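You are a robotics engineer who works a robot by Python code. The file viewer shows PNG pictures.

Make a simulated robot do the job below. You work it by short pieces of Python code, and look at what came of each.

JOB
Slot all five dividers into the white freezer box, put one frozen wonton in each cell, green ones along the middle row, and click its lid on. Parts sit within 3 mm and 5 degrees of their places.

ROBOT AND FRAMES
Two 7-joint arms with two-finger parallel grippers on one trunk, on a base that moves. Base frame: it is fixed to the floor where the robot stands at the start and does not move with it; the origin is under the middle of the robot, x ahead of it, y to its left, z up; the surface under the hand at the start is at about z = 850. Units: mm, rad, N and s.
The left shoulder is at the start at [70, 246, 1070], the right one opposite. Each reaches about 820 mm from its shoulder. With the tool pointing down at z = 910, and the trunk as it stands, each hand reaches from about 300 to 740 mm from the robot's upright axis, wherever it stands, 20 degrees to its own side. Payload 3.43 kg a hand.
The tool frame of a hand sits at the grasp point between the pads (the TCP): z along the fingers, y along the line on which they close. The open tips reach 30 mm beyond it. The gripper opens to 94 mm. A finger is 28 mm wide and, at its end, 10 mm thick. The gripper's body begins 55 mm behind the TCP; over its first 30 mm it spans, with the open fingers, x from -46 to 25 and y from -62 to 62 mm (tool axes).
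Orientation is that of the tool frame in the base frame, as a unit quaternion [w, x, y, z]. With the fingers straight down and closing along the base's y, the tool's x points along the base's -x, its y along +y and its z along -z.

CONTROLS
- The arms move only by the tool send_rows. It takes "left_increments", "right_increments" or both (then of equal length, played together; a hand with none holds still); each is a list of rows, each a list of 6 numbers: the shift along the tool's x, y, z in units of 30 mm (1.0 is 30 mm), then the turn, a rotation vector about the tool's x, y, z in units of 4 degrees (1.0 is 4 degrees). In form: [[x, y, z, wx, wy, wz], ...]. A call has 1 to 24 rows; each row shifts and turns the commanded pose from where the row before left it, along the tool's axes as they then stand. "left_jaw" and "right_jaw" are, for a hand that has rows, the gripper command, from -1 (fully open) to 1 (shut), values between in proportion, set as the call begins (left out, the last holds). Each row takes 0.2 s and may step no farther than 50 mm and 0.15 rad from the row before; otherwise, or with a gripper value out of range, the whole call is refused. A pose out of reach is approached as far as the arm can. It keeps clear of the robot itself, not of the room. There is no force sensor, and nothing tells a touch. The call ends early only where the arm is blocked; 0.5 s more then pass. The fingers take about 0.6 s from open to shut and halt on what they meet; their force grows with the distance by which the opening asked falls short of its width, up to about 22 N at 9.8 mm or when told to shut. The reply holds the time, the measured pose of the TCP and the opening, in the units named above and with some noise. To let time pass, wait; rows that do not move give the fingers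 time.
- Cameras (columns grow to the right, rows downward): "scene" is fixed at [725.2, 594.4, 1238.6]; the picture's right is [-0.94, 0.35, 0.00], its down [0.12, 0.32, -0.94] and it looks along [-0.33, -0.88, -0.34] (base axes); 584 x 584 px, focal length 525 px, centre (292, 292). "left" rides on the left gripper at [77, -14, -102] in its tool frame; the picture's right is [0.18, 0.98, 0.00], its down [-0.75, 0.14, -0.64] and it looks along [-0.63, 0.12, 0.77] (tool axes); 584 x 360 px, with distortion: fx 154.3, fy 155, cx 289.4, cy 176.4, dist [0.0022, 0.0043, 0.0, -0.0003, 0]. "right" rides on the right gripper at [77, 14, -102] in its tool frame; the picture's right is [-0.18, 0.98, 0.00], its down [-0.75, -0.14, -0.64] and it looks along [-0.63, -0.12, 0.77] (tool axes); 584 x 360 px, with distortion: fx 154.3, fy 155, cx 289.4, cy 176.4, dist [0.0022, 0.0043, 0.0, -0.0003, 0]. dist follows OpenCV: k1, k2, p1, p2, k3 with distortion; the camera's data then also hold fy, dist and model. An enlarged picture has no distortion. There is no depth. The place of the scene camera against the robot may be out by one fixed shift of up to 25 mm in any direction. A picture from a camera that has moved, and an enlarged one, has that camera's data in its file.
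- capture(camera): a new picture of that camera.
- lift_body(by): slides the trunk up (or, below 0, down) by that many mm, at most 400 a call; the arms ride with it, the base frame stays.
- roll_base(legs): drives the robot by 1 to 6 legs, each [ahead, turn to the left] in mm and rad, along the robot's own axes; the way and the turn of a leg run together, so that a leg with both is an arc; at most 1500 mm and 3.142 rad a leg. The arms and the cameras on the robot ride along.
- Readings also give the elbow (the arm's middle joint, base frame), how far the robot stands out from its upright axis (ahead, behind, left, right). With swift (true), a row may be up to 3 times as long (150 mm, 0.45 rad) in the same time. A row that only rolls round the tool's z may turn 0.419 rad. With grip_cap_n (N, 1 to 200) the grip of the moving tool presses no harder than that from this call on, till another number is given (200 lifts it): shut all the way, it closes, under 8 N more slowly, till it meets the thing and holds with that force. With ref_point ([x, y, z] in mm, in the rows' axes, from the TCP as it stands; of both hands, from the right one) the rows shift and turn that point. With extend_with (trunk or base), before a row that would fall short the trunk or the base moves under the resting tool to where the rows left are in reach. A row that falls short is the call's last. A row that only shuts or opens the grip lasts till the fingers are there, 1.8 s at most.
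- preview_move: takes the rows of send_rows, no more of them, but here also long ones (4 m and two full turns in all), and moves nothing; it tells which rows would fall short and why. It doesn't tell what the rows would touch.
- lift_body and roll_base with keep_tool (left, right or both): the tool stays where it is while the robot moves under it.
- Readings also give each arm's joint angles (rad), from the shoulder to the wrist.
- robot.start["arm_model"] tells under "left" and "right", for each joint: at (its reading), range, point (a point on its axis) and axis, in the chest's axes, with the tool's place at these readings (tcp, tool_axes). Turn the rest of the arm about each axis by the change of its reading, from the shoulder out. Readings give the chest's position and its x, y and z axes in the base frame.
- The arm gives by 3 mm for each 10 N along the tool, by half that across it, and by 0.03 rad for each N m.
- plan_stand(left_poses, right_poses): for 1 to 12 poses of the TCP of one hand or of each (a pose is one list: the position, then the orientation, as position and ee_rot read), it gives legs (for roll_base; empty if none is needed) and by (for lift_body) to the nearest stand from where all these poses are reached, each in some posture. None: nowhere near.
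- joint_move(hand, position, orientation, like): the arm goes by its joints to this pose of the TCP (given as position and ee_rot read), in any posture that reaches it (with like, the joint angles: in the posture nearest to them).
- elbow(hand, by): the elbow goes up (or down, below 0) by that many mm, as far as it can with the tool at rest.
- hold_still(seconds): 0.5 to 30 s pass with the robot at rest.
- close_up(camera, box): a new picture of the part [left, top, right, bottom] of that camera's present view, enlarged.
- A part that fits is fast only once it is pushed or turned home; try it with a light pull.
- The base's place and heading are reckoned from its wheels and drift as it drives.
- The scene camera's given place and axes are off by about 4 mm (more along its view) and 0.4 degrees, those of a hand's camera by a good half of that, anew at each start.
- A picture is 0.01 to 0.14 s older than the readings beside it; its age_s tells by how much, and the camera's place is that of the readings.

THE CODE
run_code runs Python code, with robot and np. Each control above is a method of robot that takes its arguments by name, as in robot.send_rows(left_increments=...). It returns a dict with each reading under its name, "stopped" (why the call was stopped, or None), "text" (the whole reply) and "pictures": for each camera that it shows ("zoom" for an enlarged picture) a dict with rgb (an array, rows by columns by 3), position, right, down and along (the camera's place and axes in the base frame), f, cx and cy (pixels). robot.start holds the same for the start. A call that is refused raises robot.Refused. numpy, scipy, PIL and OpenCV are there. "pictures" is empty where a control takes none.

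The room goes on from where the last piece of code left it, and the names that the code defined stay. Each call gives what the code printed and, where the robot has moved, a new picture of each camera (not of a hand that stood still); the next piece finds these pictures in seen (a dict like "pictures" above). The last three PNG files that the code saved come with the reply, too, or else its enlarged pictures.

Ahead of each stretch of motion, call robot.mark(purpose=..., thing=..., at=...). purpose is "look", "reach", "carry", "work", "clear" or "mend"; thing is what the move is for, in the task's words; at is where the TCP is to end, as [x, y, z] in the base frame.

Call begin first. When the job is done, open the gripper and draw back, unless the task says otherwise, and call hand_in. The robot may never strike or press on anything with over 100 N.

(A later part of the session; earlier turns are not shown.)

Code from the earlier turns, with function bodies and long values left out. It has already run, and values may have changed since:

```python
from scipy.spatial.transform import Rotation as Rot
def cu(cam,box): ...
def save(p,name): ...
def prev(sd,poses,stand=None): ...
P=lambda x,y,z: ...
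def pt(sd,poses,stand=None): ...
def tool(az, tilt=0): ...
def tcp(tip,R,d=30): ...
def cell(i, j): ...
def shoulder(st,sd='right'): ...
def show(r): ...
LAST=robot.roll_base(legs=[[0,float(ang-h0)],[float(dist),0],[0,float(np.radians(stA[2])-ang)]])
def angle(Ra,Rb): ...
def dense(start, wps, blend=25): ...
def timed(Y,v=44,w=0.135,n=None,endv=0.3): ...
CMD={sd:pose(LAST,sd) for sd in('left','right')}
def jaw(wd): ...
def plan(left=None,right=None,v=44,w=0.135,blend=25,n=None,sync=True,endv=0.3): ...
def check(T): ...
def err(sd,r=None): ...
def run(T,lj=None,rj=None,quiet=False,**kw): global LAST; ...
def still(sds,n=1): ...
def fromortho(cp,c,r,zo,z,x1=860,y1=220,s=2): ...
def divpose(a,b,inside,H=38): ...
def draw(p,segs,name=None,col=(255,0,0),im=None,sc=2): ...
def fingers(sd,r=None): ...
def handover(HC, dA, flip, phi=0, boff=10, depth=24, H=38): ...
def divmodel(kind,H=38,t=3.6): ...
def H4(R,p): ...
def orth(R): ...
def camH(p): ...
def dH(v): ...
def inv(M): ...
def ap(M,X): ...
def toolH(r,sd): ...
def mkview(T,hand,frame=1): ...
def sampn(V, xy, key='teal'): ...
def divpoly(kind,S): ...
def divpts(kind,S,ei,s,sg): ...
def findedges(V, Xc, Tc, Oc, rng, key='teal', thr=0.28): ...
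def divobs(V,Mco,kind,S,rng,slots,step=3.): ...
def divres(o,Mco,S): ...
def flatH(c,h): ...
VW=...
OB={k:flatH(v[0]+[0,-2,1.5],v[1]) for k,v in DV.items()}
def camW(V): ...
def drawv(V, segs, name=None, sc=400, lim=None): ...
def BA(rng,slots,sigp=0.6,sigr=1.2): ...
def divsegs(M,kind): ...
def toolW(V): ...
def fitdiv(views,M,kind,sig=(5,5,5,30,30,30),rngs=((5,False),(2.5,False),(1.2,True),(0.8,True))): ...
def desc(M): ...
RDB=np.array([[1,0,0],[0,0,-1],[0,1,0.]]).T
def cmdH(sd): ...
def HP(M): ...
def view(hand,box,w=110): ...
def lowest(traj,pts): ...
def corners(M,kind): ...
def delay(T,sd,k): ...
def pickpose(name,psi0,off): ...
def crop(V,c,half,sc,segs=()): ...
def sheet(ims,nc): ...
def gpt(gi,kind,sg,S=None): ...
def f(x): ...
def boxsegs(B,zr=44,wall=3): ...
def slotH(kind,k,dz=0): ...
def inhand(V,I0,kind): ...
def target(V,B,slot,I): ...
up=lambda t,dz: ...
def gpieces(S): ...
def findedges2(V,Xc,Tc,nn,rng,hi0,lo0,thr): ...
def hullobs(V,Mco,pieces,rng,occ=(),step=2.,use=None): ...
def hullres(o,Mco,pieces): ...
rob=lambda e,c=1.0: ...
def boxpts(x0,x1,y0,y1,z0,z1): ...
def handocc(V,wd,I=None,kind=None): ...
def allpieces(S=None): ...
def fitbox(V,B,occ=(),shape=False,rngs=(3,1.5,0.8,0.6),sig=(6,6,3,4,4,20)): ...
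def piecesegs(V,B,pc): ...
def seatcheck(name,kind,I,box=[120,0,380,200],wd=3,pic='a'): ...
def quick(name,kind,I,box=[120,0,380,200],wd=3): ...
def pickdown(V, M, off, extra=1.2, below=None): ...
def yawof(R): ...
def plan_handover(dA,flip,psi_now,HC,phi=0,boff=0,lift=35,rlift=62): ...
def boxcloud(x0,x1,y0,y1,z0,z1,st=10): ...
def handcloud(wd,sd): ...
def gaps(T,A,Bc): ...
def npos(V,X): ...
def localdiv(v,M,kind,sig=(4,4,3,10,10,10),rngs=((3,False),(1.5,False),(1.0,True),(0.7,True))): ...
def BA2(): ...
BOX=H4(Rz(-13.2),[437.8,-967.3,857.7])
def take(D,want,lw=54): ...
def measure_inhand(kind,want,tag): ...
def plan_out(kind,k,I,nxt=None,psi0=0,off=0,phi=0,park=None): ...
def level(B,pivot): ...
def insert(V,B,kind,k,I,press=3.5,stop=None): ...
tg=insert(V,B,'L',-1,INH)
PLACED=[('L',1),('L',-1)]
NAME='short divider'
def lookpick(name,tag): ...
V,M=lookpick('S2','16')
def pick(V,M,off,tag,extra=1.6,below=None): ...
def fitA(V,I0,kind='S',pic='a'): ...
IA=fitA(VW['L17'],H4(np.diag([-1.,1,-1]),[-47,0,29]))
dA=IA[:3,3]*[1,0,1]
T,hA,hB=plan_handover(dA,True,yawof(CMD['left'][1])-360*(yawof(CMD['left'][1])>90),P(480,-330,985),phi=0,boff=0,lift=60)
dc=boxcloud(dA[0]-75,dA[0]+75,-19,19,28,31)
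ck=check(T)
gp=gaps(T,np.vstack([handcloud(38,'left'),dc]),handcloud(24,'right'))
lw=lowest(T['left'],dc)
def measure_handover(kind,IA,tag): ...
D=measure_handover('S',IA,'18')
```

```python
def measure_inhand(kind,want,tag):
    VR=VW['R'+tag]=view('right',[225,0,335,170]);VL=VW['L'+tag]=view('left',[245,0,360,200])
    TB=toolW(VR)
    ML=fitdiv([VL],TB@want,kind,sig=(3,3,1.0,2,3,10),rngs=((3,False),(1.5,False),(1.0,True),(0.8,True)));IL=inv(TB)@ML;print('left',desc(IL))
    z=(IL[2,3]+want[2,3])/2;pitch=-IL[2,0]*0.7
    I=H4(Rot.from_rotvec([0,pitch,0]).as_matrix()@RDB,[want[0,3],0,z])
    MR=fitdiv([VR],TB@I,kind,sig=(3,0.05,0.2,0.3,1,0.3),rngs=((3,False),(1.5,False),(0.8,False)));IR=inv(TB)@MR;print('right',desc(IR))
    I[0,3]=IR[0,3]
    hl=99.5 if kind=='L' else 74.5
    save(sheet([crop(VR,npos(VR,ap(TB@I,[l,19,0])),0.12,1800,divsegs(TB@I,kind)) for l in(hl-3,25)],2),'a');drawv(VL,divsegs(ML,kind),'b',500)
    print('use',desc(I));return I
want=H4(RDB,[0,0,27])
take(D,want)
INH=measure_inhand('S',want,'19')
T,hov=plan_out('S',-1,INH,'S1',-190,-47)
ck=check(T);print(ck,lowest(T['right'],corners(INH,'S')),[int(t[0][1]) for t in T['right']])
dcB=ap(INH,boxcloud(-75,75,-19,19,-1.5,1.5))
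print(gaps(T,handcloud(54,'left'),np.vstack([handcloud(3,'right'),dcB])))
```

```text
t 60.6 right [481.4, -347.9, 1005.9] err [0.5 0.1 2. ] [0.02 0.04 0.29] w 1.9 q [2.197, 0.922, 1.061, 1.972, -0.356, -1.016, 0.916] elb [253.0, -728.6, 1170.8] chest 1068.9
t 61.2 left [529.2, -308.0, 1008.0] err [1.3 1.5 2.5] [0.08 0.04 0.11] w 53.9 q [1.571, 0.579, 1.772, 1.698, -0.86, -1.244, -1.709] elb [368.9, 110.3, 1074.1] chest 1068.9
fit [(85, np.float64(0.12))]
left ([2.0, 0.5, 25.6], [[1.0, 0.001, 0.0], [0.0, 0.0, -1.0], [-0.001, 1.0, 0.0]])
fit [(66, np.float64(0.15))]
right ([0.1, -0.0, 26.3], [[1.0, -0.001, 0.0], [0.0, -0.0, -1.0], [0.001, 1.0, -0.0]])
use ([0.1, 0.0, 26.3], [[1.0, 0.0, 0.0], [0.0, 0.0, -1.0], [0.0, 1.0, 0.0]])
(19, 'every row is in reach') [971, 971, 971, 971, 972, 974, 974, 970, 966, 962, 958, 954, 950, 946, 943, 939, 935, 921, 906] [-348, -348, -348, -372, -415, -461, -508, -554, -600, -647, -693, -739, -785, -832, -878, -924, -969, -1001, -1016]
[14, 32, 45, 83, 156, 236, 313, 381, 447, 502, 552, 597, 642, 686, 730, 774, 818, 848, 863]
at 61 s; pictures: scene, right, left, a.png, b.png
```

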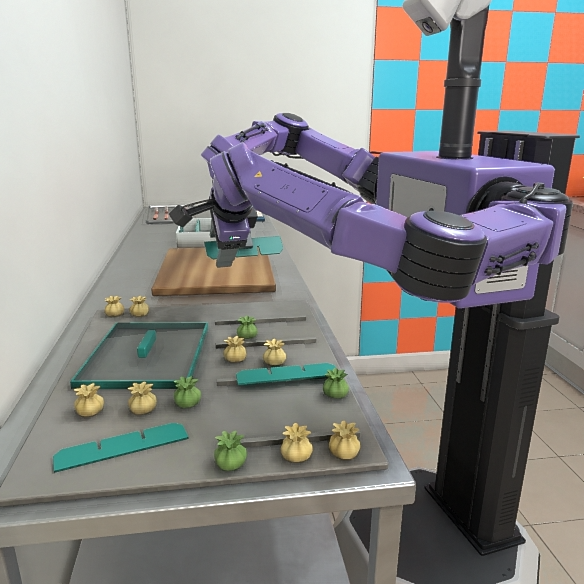

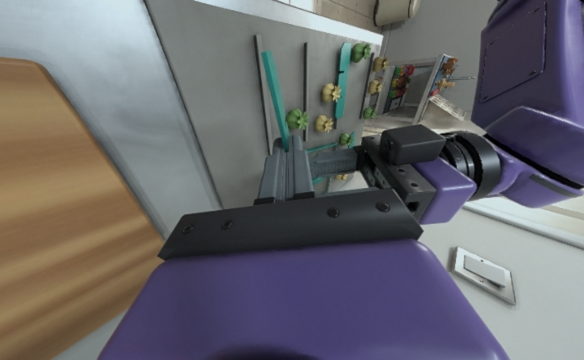

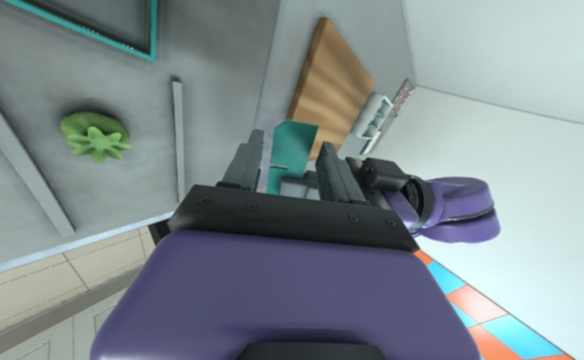

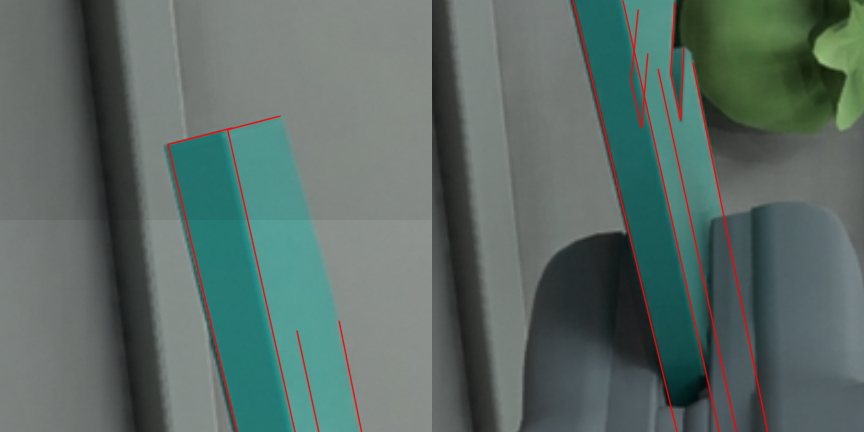

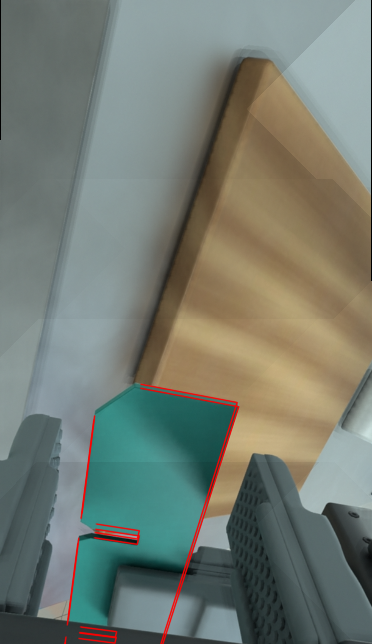

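```python
robot.mark(purpose='carry',thing=NAME,at=[float(v) for v in hov[0]])
run(T)
V,B=quick('R20','S',INH,[150,0,420,205])
drawv(V,piecesegs(V,B,allpieces())+divsegs(toolW(V)@INH,'S'),'a',800)
```

```text
t 65.6 left [544.4, -46.1, 942.0] err [0.4 1.7 1.3] [-0.24 -0.1   0.01] w 53.9 q [1.737, 0.915, 1.541, 1.759, -0.775, -2.025, -1.749] elb [307.7, 189.2, 1101.3] chest 1068.5
t 65.6 right [426.9, -1017.3, 954.7] err [ 1.8 -0.8  2.5] [0.01 0.11 0.23] w 1.9 q [2.231, 1.215, 0.693, 0.616, -0.606, -1.963, 0.154] elb [195.0, -776.7, 1123.0] chest 1068.5
box fit 454 0.34 shift [ 0.49  0.41 -0.51 -0.73 -4.95  1.95]
box ([438.4, -967.0, 857.2], [[0.974, -0.226, 0.005], [0.226, 0.974, -0.001], [-0.005, 0.002, 1.0]])
in box ([0.8, -51.7, 70.4], [[-1.0, -0.001, 0.006], [0.006, 0.003, 1.0], [-0.001, 1.0, -0.003]])
at 66 s; pictures: scene, right, left, a.png
```

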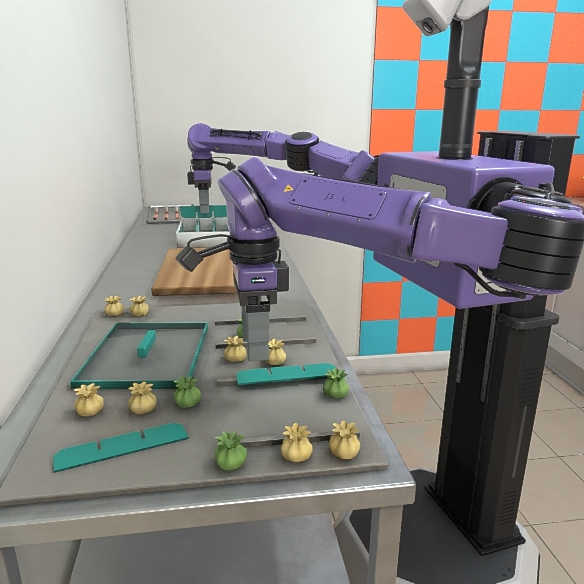

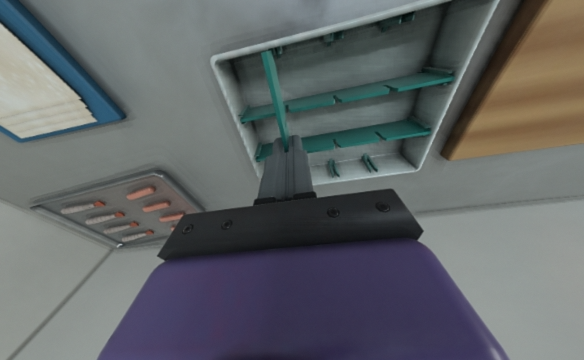

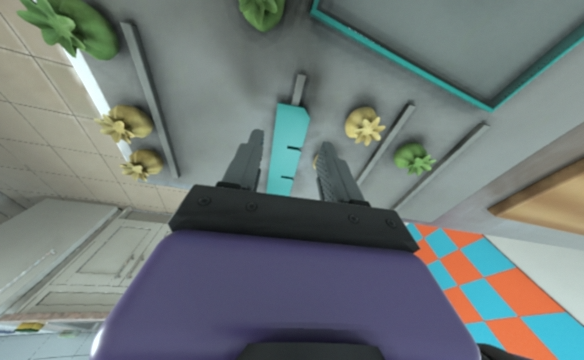

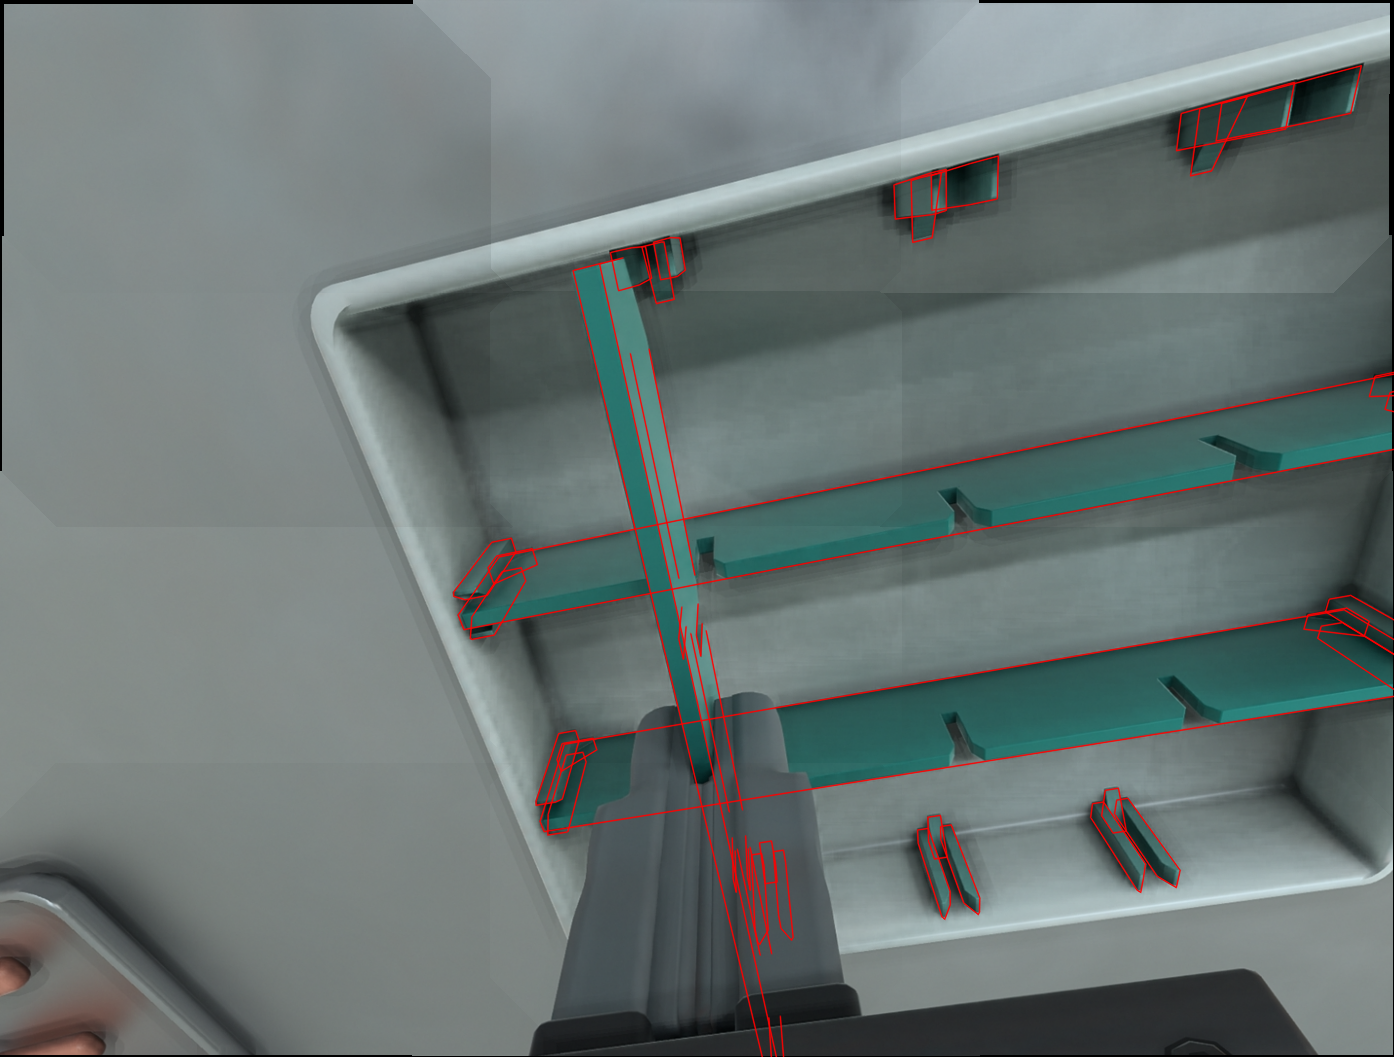

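```python
def insert_short(V,B,k,I,tag):
    tg=insert(V,B,'S',k,I,stop=11)
    e=err('right')[0][2]
    if e>4: print('resistance',e);return tg,False
    run(plan(right=[up(tg,-5)],v=7))
    V2,B2=quick('R'+tag,'S',I,[150,0,420,205])
    drawv(V2,piecesegs(V2,B2,allpieces())+divsegs(toolW(V2)@I,'S'),'a',700)
    s=cu('scene',[165,190,235,260]);save(s,'b')
    return tg,True
tg,ok=insert_short(V,B,-1,INH,'21')
```

```text
corr [ -0.1   1.8 -51.4] [ 0.18 -0.08 -0.03]
t 67.4 right [426.1, -1015.6, 911.7] err [ 1.1 -0.9 -0.1] [0.17 0.15 0.15] w 1.9 q [2.182, 1.258, 0.668, 0.682, -0.63, -1.84, 0.115] elb [187.5, -781.0, 1109.1] chest 1068.5
t 68.6 right [426.1, -1014.6, 903.0] err [1.1 0.1 7.2] [-0.18  0.08  0.14] w 1.9 q [2.152, 1.257, 0.663, 0.682, -0.628, -1.801, 0.096] elb [188.1, -780.8, 1108.8] chest 1068.4
box fit 340 0.33 shift [ 0.17  0.4   0.98  1.19 -3.51  2.29]
box ([438.1, -966.9, 858.7], [[0.974, -0.226, 0.004], [0.226, 0.974, 0.001], [-0.004, -0.0, 1.0]])
in box ([-0.4, -49.5, 18.5], [[-1.0, 0.0, 0.005], [0.005, 0.001, 1.0], [0.0, 1.0, -0.001]])
at 69 s; pictures: scene, right, a.png, b.png
```

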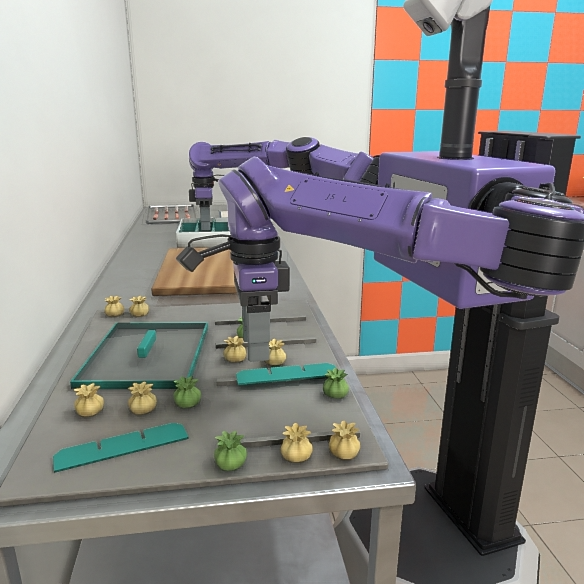

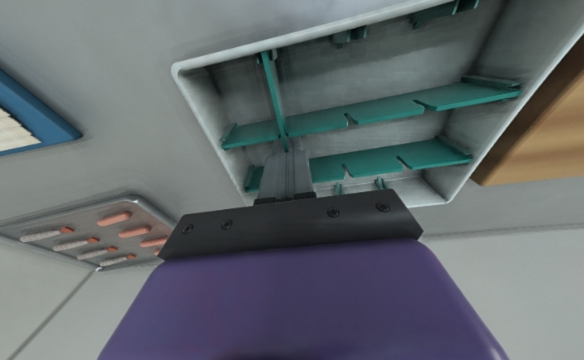

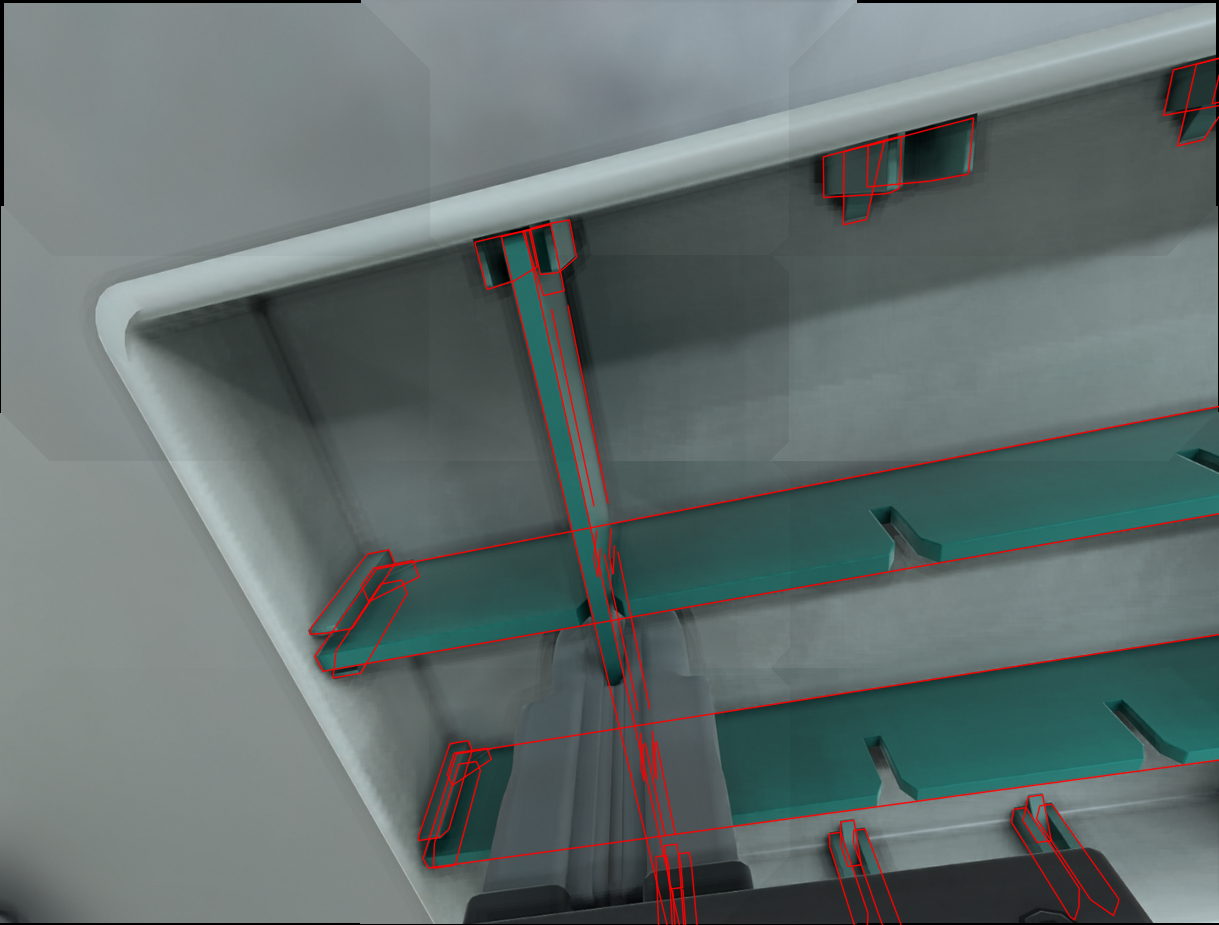

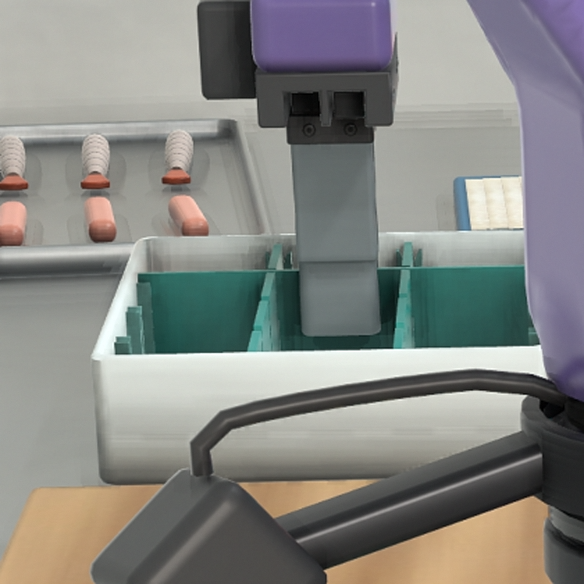

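```python
def release(tg):
    robot.mark(purpose='clear',thing=NAME,at=[float(v) for v in up(tg,2)[0]])
    run({'right':[up(tg,0),up(tg,2)]},rj=24)
release(tg);PLACED.append(('S',-1))
V,M=lookpick('S1','22')
def pick(V,M,off,tag,extra=1.8,below=None):
    tgL,flip=pickdown(V,M,off,extra,below);print(tgL[0],flip)
    robot.mark(purpose='reach',thing=NAME,at=[float(v) for v in tgL[0]])
    run(plan(left=[up(tgL,20),tgL],v=18,blend=5,endv=0.15))
    run(still(['left']),lj=0,grip_cap_n=7)
    V=VW['L'+tag]=view('left',[240,30,370,205])
    I0=H4(np.diag([-1.,1,-1]) if flip else np.diag([1.,-1,-1]),[off,0,29 if below is None else 30-below])
    return fitA(V,I0),flip
IA,flip=pick(V,M,-47,'23',below=5.5)
def prep_handover(IA,flip,HC=P(480,-330,985),lift=60,phi=0):
    dA=IA[:3,3]*[1,0,1];y=yawof(CMD['left'][1]);y-=360*(y>90)
    T,hA,hB=plan_handover(dA,flip,y,HC,phi=phi,boff=0,lift=lift)
    dc=boxcloud(dA[0]-75,dA[0]+75,-19,19,dA[2]-1.5,dA[2]+1.5)
    ck=check(T);gp=gaps(T,np.vstack([handcloud(38,'left'),dc]),handcloud(24,'right'));lw=lowest(T['left'],dc);print(ck,gp,lw,lowest(T['left'],handcloud(38,'left')))
    return T,hA,ck[1]=='every row is in reach' and min(gp)>15 and min(lw[3:])>912
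T,hA,ok=prep_handover(IA,flip,P(510,-330,995));print(ok)
```

```text
t 69.4 right [427.0, -1013.5, 904.5] err [2.  1.2 1.7] [-0.18  0.08  0.26] w 24.1 q [2.178, 1.267, 0.656, 0.702, -0.642, -1.806, 0.11] elb [182.9, -778.8, 1107.9] chest 1067.1
fit [(162, np.float64(0.09))]
([498.0, -39.6, 869.5], [[0.988, -0.153, -0.001], [0.153, 0.988, -0.004], [0.002, 0.004, 1.0]]) in A ([-46.3, -0.2, 71.6], [[1.0, -0.0, 0.003], [-0.0, -1.0, -0.0], [0.003, 0.0, -1.0]])
[544.72479493 -47.78097437 893.61035864] False
t 70.8 left [546.5, -46.5, 894.0] err [1.8 1.3 0.4] [-0.23  0.02 -0.  ] w 53.9 q [1.653, 0.922, 1.515, 1.775, -0.906, -1.906, -1.808] elb [311.6, 191.5, 1081.1] chest 1067.1
t 72.5 left [545.0, -47.9, 895.9] err [ 0.3 -0.1  2.3] [-0.23  0.02 -0.  ] w 37.7 q [1.655, 0.923, 1.513, 1.777, -0.904, -1.906, -1.806] elb [306.0, 192.2, 1084.1] chest 1067.1
fit [(48, np.float64(0.09))]
([-47.5, -0.0, 24.4], [[1.0, 0.004, 0.0], [0.004, -1.0, 0.0], [0.0, -0.0, -1.0]])
(26, 'every row is in reach') [861, 855, 824, 775, 728, 675, 620, 568, 518, 472, 426, 382, 341, 299, 260, 224, 189, 159, 131, 106, 85, 68, 51, 40, 29, 22] [890, 927, 932, 936, 940, 943, 946, 949, 951, 953, 955, 957, 959, 961, 962, 963, 964, 965, 966, 967, 969, 971, 974, 976, 979, 980] [885, 922, 927, 931, 935, 938, 941, 944, 947, 949, 952, 954, 957, 959, 960, 961, 962, 962, 962, 962, 963, 963, 964, 965, 966, 967]
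True
at 72 s; pictures: scene, right, left, a.png
```

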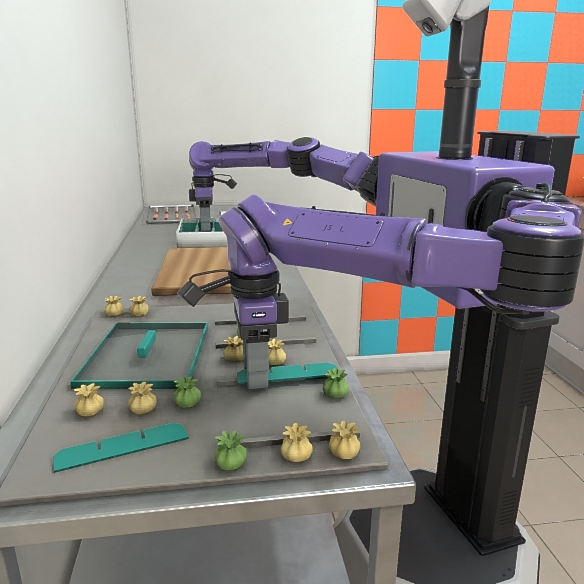

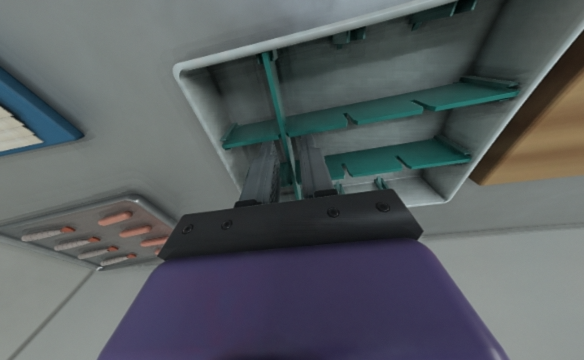

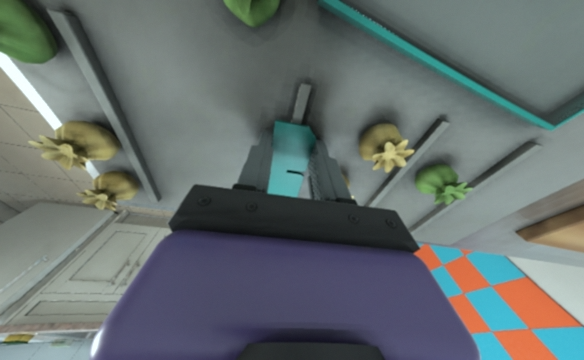

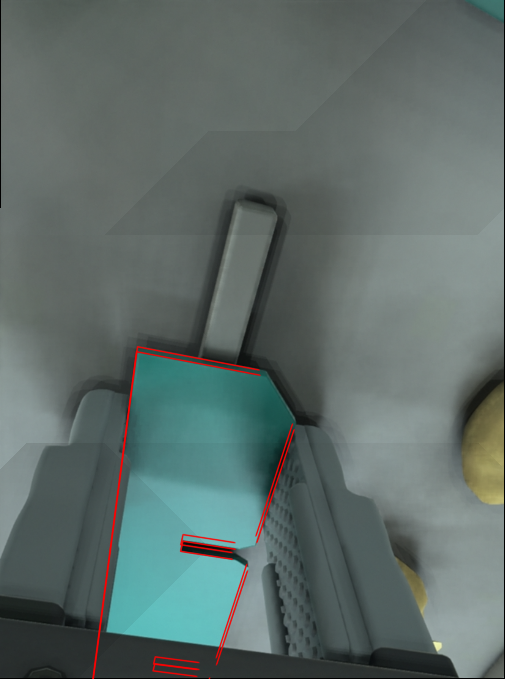

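```python
PHI=-18
T,hA,ok=prep_handover(IA,flip,P(490,-345,995),phi=PHI);print(ok)
assert ok
robot.mark(purpose='carry',thing=NAME,at=[float(v) for v in hA[0]])
run(still(['left']),lj=0,grip_cap_n=200)
run(T,rj=26)
D=measure_handover('S',IA,'24')
```

```text
(24, 'every row is in reach') [861, 855, 818, 764, 712, 658, 600, 544, 491, 442, 391, 344, 301, 258, 215, 176, 142, 112, 84, 62, 49, 40, 32, 22] [890, 927, 932, 937, 941, 944, 947, 950, 953, 955, 957, 959, 960, 961, 963, 964, 965, 967, 969, 971, 973, 976, 978, 980] [884, 922, 927, 931, 936, 939, 942, 946, 949, 952, 955, 957, 958, 959, 960, 961, 961, 962, 962, 963, 964, 965, 966, 967]
True
t 72.9 left [545.3, -48.1, 895.9] err [ 0.6 -0.3  2.3] [-0.11  0.01 -0.  ] w 36.9 q [1.655, 0.922, 1.513, 1.775, -0.904, -1.906, -1.806] elb [309.8, 191.3, 1082.1] chest 1067.1
t 78.3 left [451.3, -313.0, 1014.3] err [1.2 0.9 2. ] [-0.26  0.16 -0.36] w 36.9 q [2.094, 0.565, 1.206, 1.826, -0.23, -1.021, 0.834] elb [337.5, 109.5, 1190.9] chest 1070.4
t 78.3 right [473.9, -395.1, 1050.4] err [0.3 0.3 2.4] [0.13 0.28 0.45] w 26.4 q [2.459, 1.108, 0.949, 2.117, -0.515, -0.997, 1.29] elb [195.0, -758.6, 1178.8] chest 1070.4
fit [(65, np.float64(0.28))]
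in A ([-47.9, 0.0, 25.1], [[1.0, 0.004, 0.004], [0.004, -1.0, -0.001], [0.004, 0.001, -1.0]])
fit [(66, np.float64(0.42))]
in B ([-0.9, -0.8, 75.7], [[1.0, -0.0, 0.016], [0.016, 0.005, -1.0], [-0.0, 1.0, 0.005]])
in B ([-1.1, -0.3, 75.7], [[1.0, 0.003, 0.015], [0.015, 0.001, -1.0], [-0.003, 1.0, 0.001]])
at 78 s; pictures: scene, right, left, a.png, b.png
```

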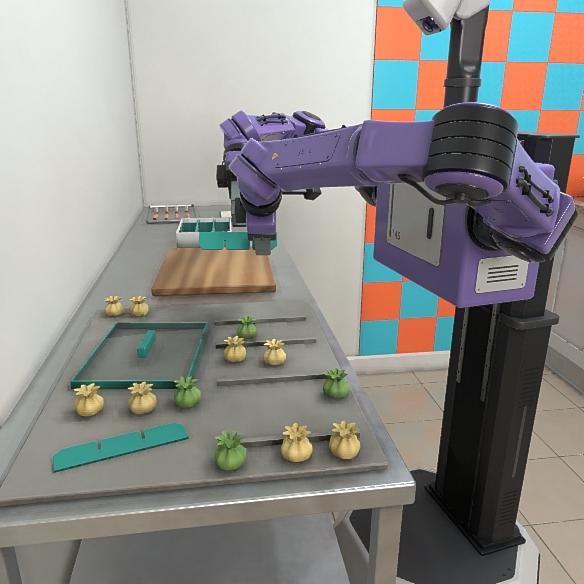

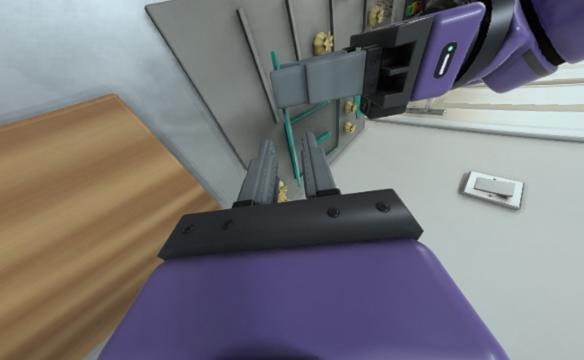

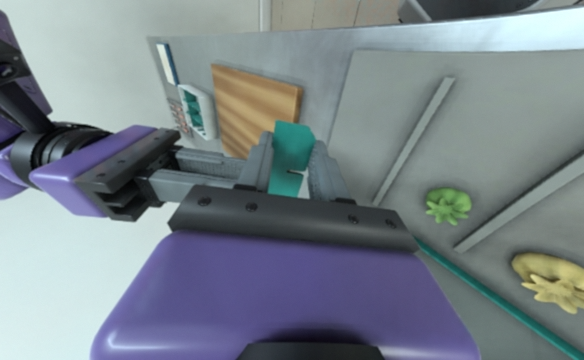

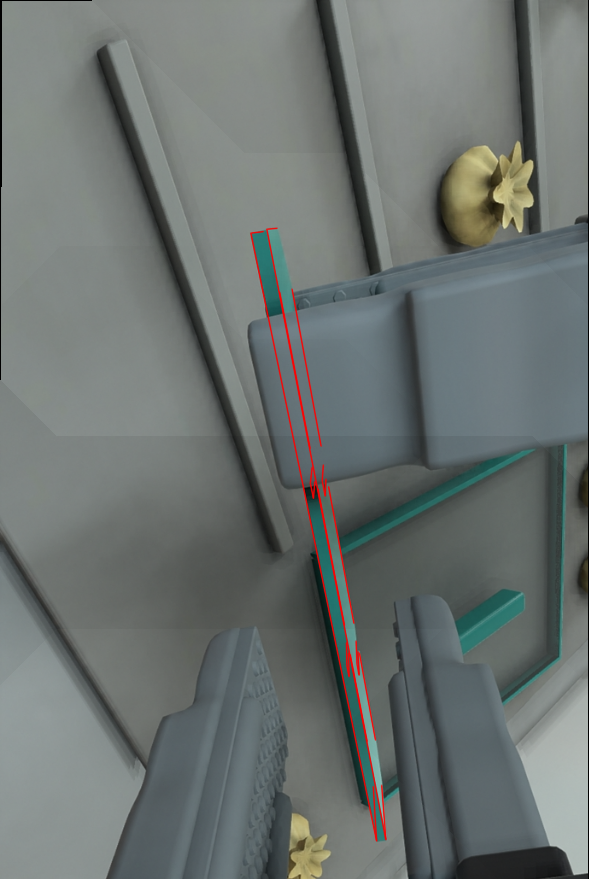

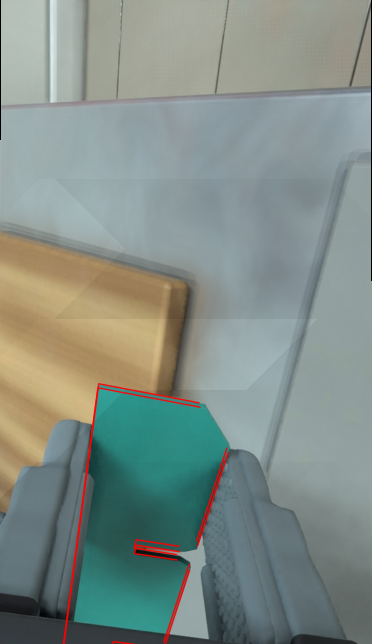

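```python
take(D,want)
INH=measure_inhand('S',want,'25')
T,hov=plan_out('S',0,INH,'S3',0,-47,phi=PHI)
ck=check(T);lw=lowest(T['right'],corners(INH,'S'));print(ck,lw)
dcB=ap(INH,boxcloud(-75,75,-19,19,-1.5,1.5))
gp=gaps(T,handcloud(54,'left'),np.vstack([handcloud(3,'right'),dcB]));print(gp,lowest(T['left'],handcloud(54,'left')))
assert ck[1]=='every row is in reach' and min(gp)>7 and abs(INH[0,3])<3
robot.mark(purpose='carry',thing=NAME,at=[float(v) for v in hov[0]])
run(T)
V,B=quick('R26','S',INH,[130,0,400,205])
drawv(V,piecesegs(V,B,allpieces())+divsegs(toolW(V)@INH,'S'),'c',700)
```

```text
t 80.1 right [484.5, -363.2, 1015.6] err [-0.4 -0.1  2.2] [0.22 0.33 0.13] w 1.9 q [2.389, 0.991, 0.92, 2.122, -0.625, -0.803, 1.281] elb [222.1, -739.6, 1189.1] chest 1070.4
t 80.7 left [451.6, -313.2, 1013.9] err [1.5 0.7 1.6] [-0.14 -0.03 -0.16] w 54.3 q [2.094, 0.565, 1.206, 1.826, -0.234, -1.019, 0.833] elb [341.1, 111.8, 1189.2] chest 1070.4
fit [(84, np.float64(0.1))]
left ([0.7, -0.7, 24.7], [[1.0, 0.001, -0.001], [-0.001, 0.0, -1.0], [-0.001, 1.0, 0.0]])
fit [(29, np.float64(0.14))]
right ([0.5, 0.1, 25.8], [[1.0, 0.0, -0.0], [-0.0, -0.0, -1.0], [-0.0, 1.0, -0.0]])
use ([0.5, 0.0, 25.8], [[1.0, 0.0, -0.0], [-0.0, 0.0, -1.0], [0.0, 1.0, 0.0]])
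(18, 'every row is in reach') [981, 981, 981, 981, 982, 984, 984, 979, 974, 968, 962, 957, 952, 946, 941, 935, 920, 906]
[11, 28, 40, 75, 141, 214, 287, 358, 428, 498, 567, 633, 700, 766, 824, 874, 907, 922] [973, 989, 989, 984, 980, 976, 972, 969, 965, 962, 959, 956, 953, 949, 930, 912, 901, 901]
t 84.9 left [689.4, 43.1, 933.2] err [1.4 0.1 0.7] [-0.22 -0.12  0.22] w 54.3 q [1.997, 0.49, 0.792, 0.895, -0.407, -1.682, 0.827] elb [358.7, 97.1, 1157.3] chest 1070.0
t 84.9 right [438.4, -968.3, 953.4] err [ 1.5 -0.4  1.7] [0.13 0.12 0.34] w 1.9 q [2.414, 1.354, 0.712, 0.969, -0.752, -2.012, 0.415] elb [156.4, -787.9, 1116.6] chest 1070.0
box fit 458 0.35 shift [-0.77  2.54 -0.08 -0.37 -2.8   0.07]
box ([437.6, -964.6, 857.6], [[0.974, -0.228, 0.003], [0.228, 0.974, -0.0], [-0.003, 0.001, 1.0]])
in box ([0.6, -2.4, 69.2], [[-1.0, -0.003, 0.005], [0.005, -0.002, 1.0], [-0.003, 1.0, 0.002]])
at 85 s; pictures: scene, right, left, a.png, b.png, c.png
```

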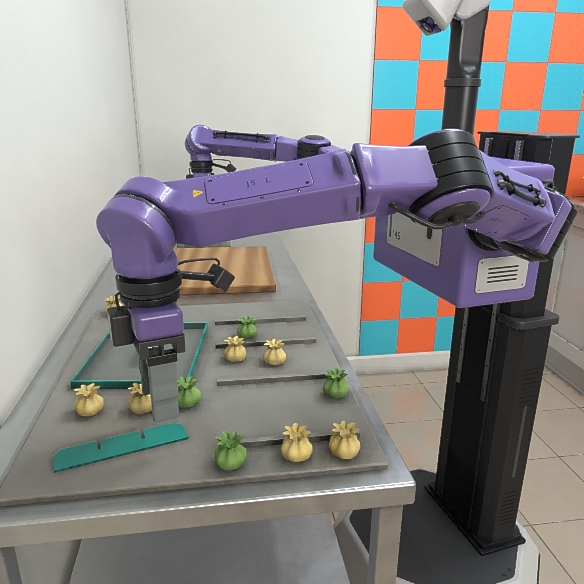

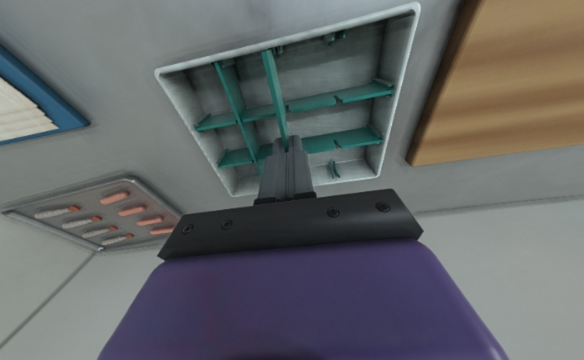

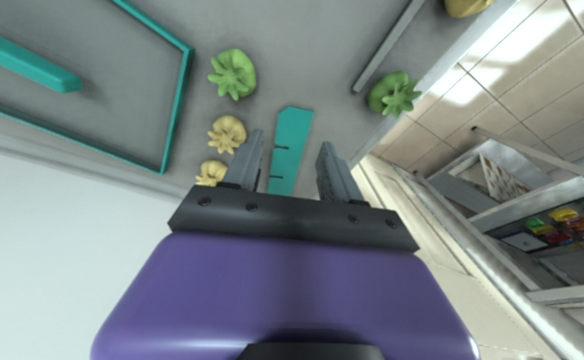

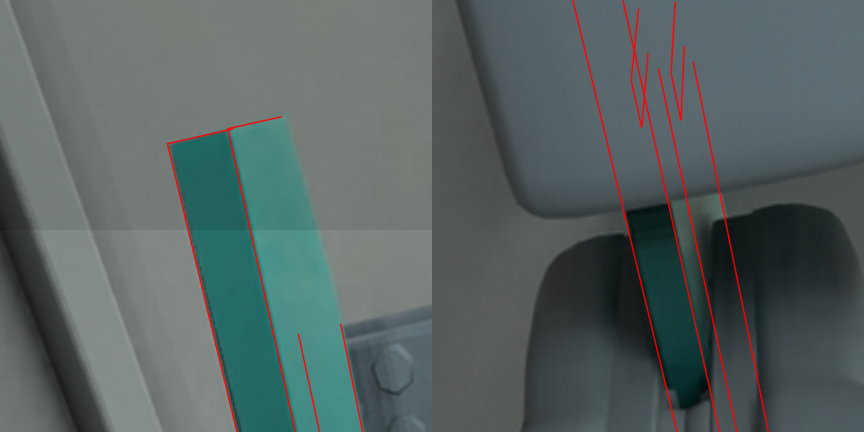

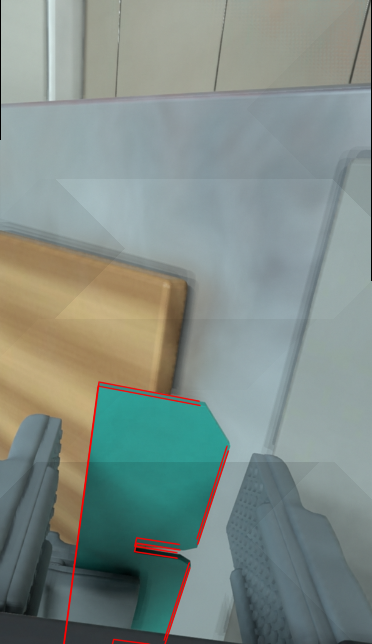

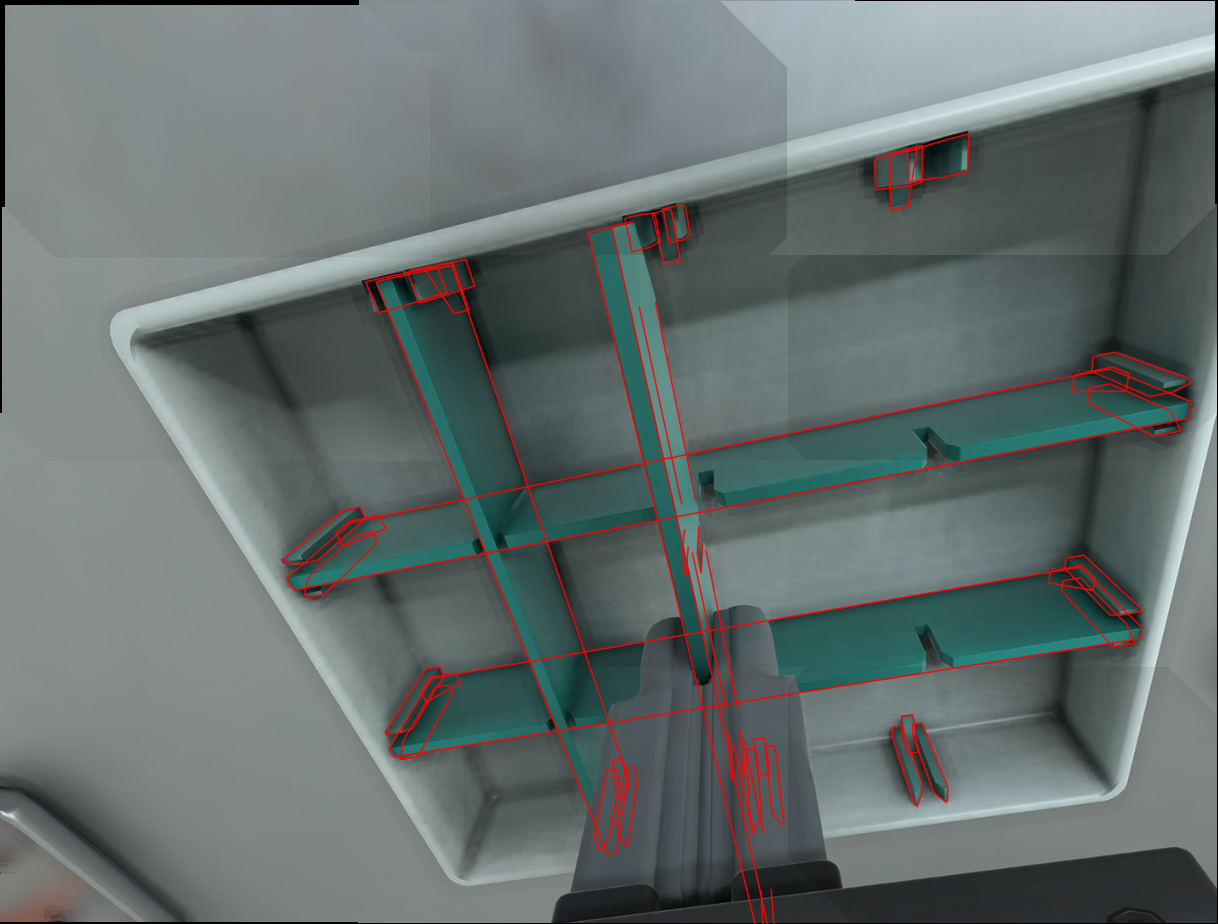

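```python
tg,ok=insert_short(V,B,0,INH,'27')
V2=VW['R27'];B2=fitbox(V2,BOX,handocc(V2,3,INH,'S'));zz=(inv(B2)@toolW(V2)@INH)[:3,3];print(zz)
assert ok and zz[2]<20.5
release(tg);PLACED.append(('S',0))
V,M=lookpick('S3','28')
IA,flip=pick(V,M,-47,'29')
PHI=12
T,hA,ok=prep_handover(IA,flip,P(480,-320,995),phi=PHI);print(ok)
```

```text
corr [  0.2   2.3 -50.2] [-0.12 -0.1  -0.2 ]
t 87.0 right [438.4, -965.3, 913.6] err [1.3 0.3 1.1] [0.01 0.14 0.31] w 1.9 q [2.367, 1.388, 0.682, 1.018, -0.805, -1.888, 0.375] elb [149.8, -791.4, 1104.7] chest 1070.0
t 88.1 right [439.4, -965.9, 903.6] err [ 2.3 -0.3  7.1] [0.02 0.25 0.31] w 1.9 q [2.339, 1.384, 0.67, 1.014, -0.808, -1.843, 0.351] elb [154.5, -793.8, 1105.5] chest 1070.0
box fit 433 0.45 shift [ 0.3   2.05 -1.39 -1.74 -1.88  0.69]
box ([438.6, -965.4, 856.3], [[0.974, -0.228, 0.002], [0.228, 0.974, -0.002], [-0.001, 0.002, 1.0]])
in box ([-0.0, 0.2, 19.9], [[-1.0, -0.001, 0.004], [0.004, 0.004, 1.0], [-0.001, 1.0, -0.004]])
box fit 433 0.45 shift [ 0.3   2.05 -1.39 -1.74 -1.88  0.69]
[-0.02019933  0.23402844 19.88488219]
t 89.0 right [439.8, -965.6, 904.8] err [ 2.7 -0.   1.3] [0.02 0.25 0.42] w 24.1 q [2.354, 1.389, 0.67, 1.023, -0.812, -1.855, 0.361] elb [151.8, -791.0, 1104.5] chest 1068.9
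fit [(158, np.float64(0.11))]
([735.8, 48.3, 860.6], [[0.996, 0.089, -0.0], [-0.089, 0.996, 0.0], [0.001, -0.0, 1.0]]) in A ([-47.4, 1.4, 72.4], [[-1.0, -0.002, 0.002], [-0.002, 1.0, -0.003], [-0.002, -0.003, -1.0]])
[688.28672038  44.50182567 886.76920386] True
t 90.4 left [689.4, 45.3, 890.6] err [1.1 0.8 3.8] [-0.22 -0.12  0.33] w 54.3 q [1.927, 0.504, 0.799, 0.913, -0.475, -1.588, 0.798] elb [361.1, 98.1, 1139.7] chest 1069.0
t 91.9 left [689.1, 44.4, 889.9] err [ 0.8 -0.1  3.1] [ 0.01 -0.11 -0.01] w 37.6 q [1.929, 0.504, 0.798, 0.918, -0.478, -1.583, 0.794] elb [361.1, 98.1, 1139.7] chest 1068.9
fit [(74, np.float64(0.14))]
([-48.2, 0.2, 29.1], [[-1.0, -0.002, -0.0], [-0.002, 1.0, -0.0], [0.0, -0.0, -1.0]])
(24, 'every row is in reach') [924, 921, 888, 831, 771, 715, 663, 598, 535, 479, 424, 368, 318, 272, 228, 182, 144, 112, 82, 60, 48, 39, 32, 23] [878, 916, 922, 927, 932, 936, 939, 943, 947, 949, 952, 955, 956, 958, 960, 962, 963, 965, 968, 970, 973, 976, 978, 980] [878, 915, 921, 926, 931, 935, 939, 943, 947, 950, 954, 957, 959, 960, 961, 963, 963, 964, 965, 966, 967, 968, 970, 971]
True
at 92 s; pictures: scene, right, left, b.png, a.png
```

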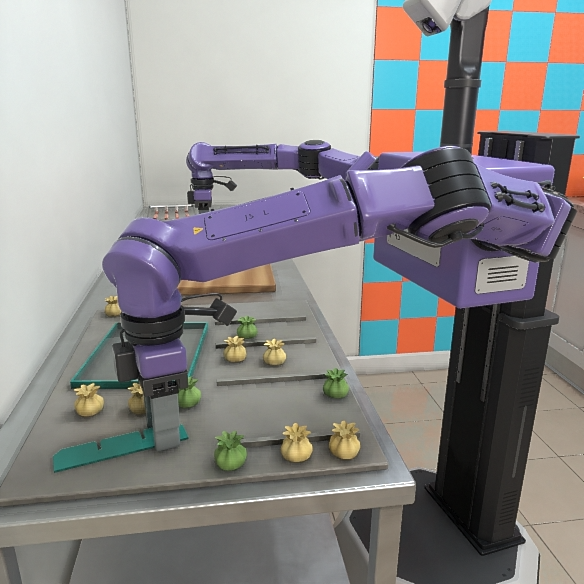

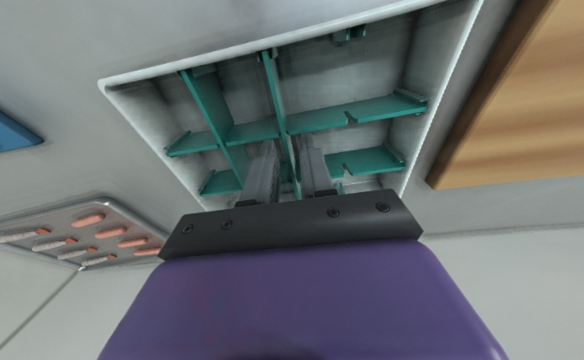

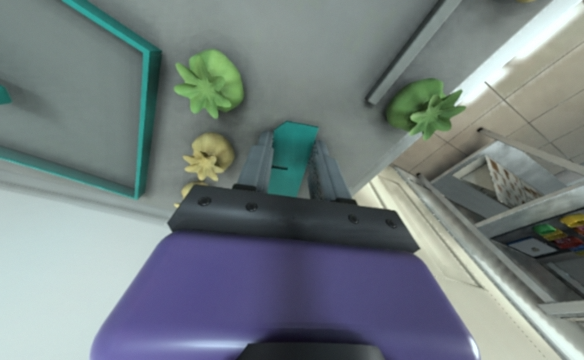

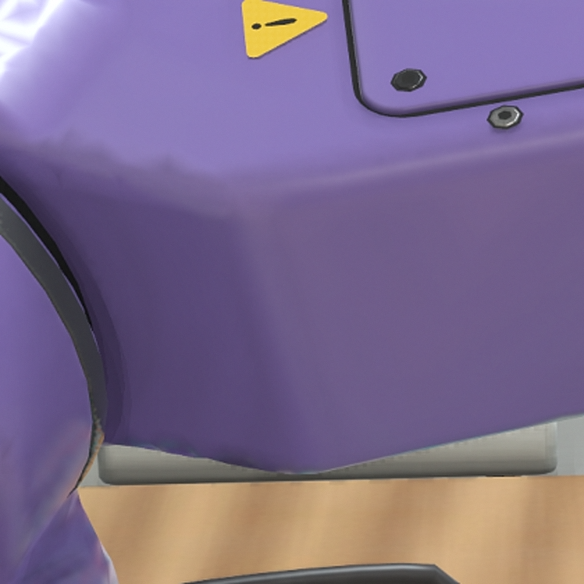

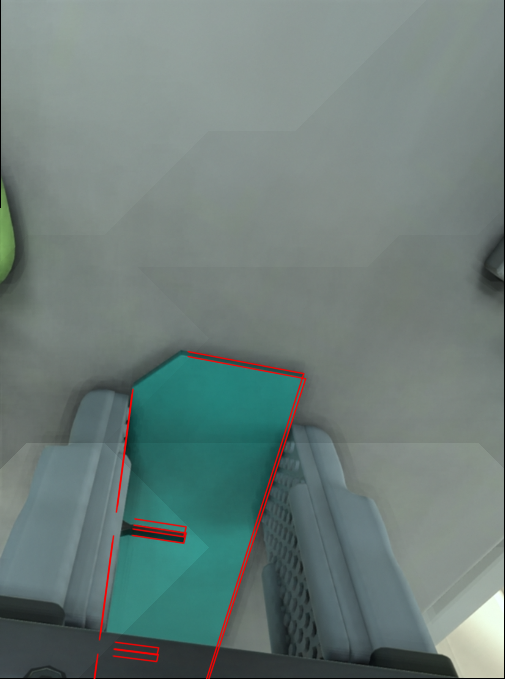

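```python
robot.mark(purpose='carry',thing=NAME,at=[float(v) for v in hA[0]])
run(still(['left']),lj=0,grip_cap_n=200)
run(T,rj=26)
D=measure_handover('S',IA,'30')
```

```text
t 92.5 left [689.1, 44.6, 889.9] err [0.8 0.1 3.1] [ 0.01 -0.11 -0.01] w 37.0 q [1.93, 0.504, 0.796, 0.92, -0.478, -1.583, 0.796] elb [360.1, 98.2, 1142.0] chest 1068.9
t 97.8 left [524.2, -289.8, 1017.3] err [1.3 0.1 1.7] [-0.02 -0.18 -0.13] w 37.0 q [1.67, 0.691, 1.688, 1.855, -1.009, -1.107, -1.466] elb [352.9, 141.3, 1098.0] chest 1069.8
t 97.8 right [491.8, -371.4, 1049.9] err [0.8 0.5 1.9] [0.01 0.24 0.02] w 26.4 q [2.26, 0.852, 1.038, 1.768, -0.03, -1.358, 0.747] elb [260.1, -714.9, 1193.0] chest 1069.8
fit [(60, np.float64(0.21))]
in A ([-48.4, 0.3, 29.5], [[-1.0, -0.002, -0.003], [-0.002, 1.0, -0.0], [0.003, -0.0, -1.0]])
fit [(114, np.float64(0.09))]
in B ([2.1, -2.3, 74.5], [[1.0, -0.001, 0.008], [0.008, 0.008, -1.0], [0.001, 1.0, 0.008]])
in B ([-0.3, 0.3, 74.5], [[1.0, -0.008, 0.008], [0.008, 0.006, -1.0], [0.008, 1.0, 0.006]])
at 98 s; pictures: scene, right, left, a.png, b.png
```

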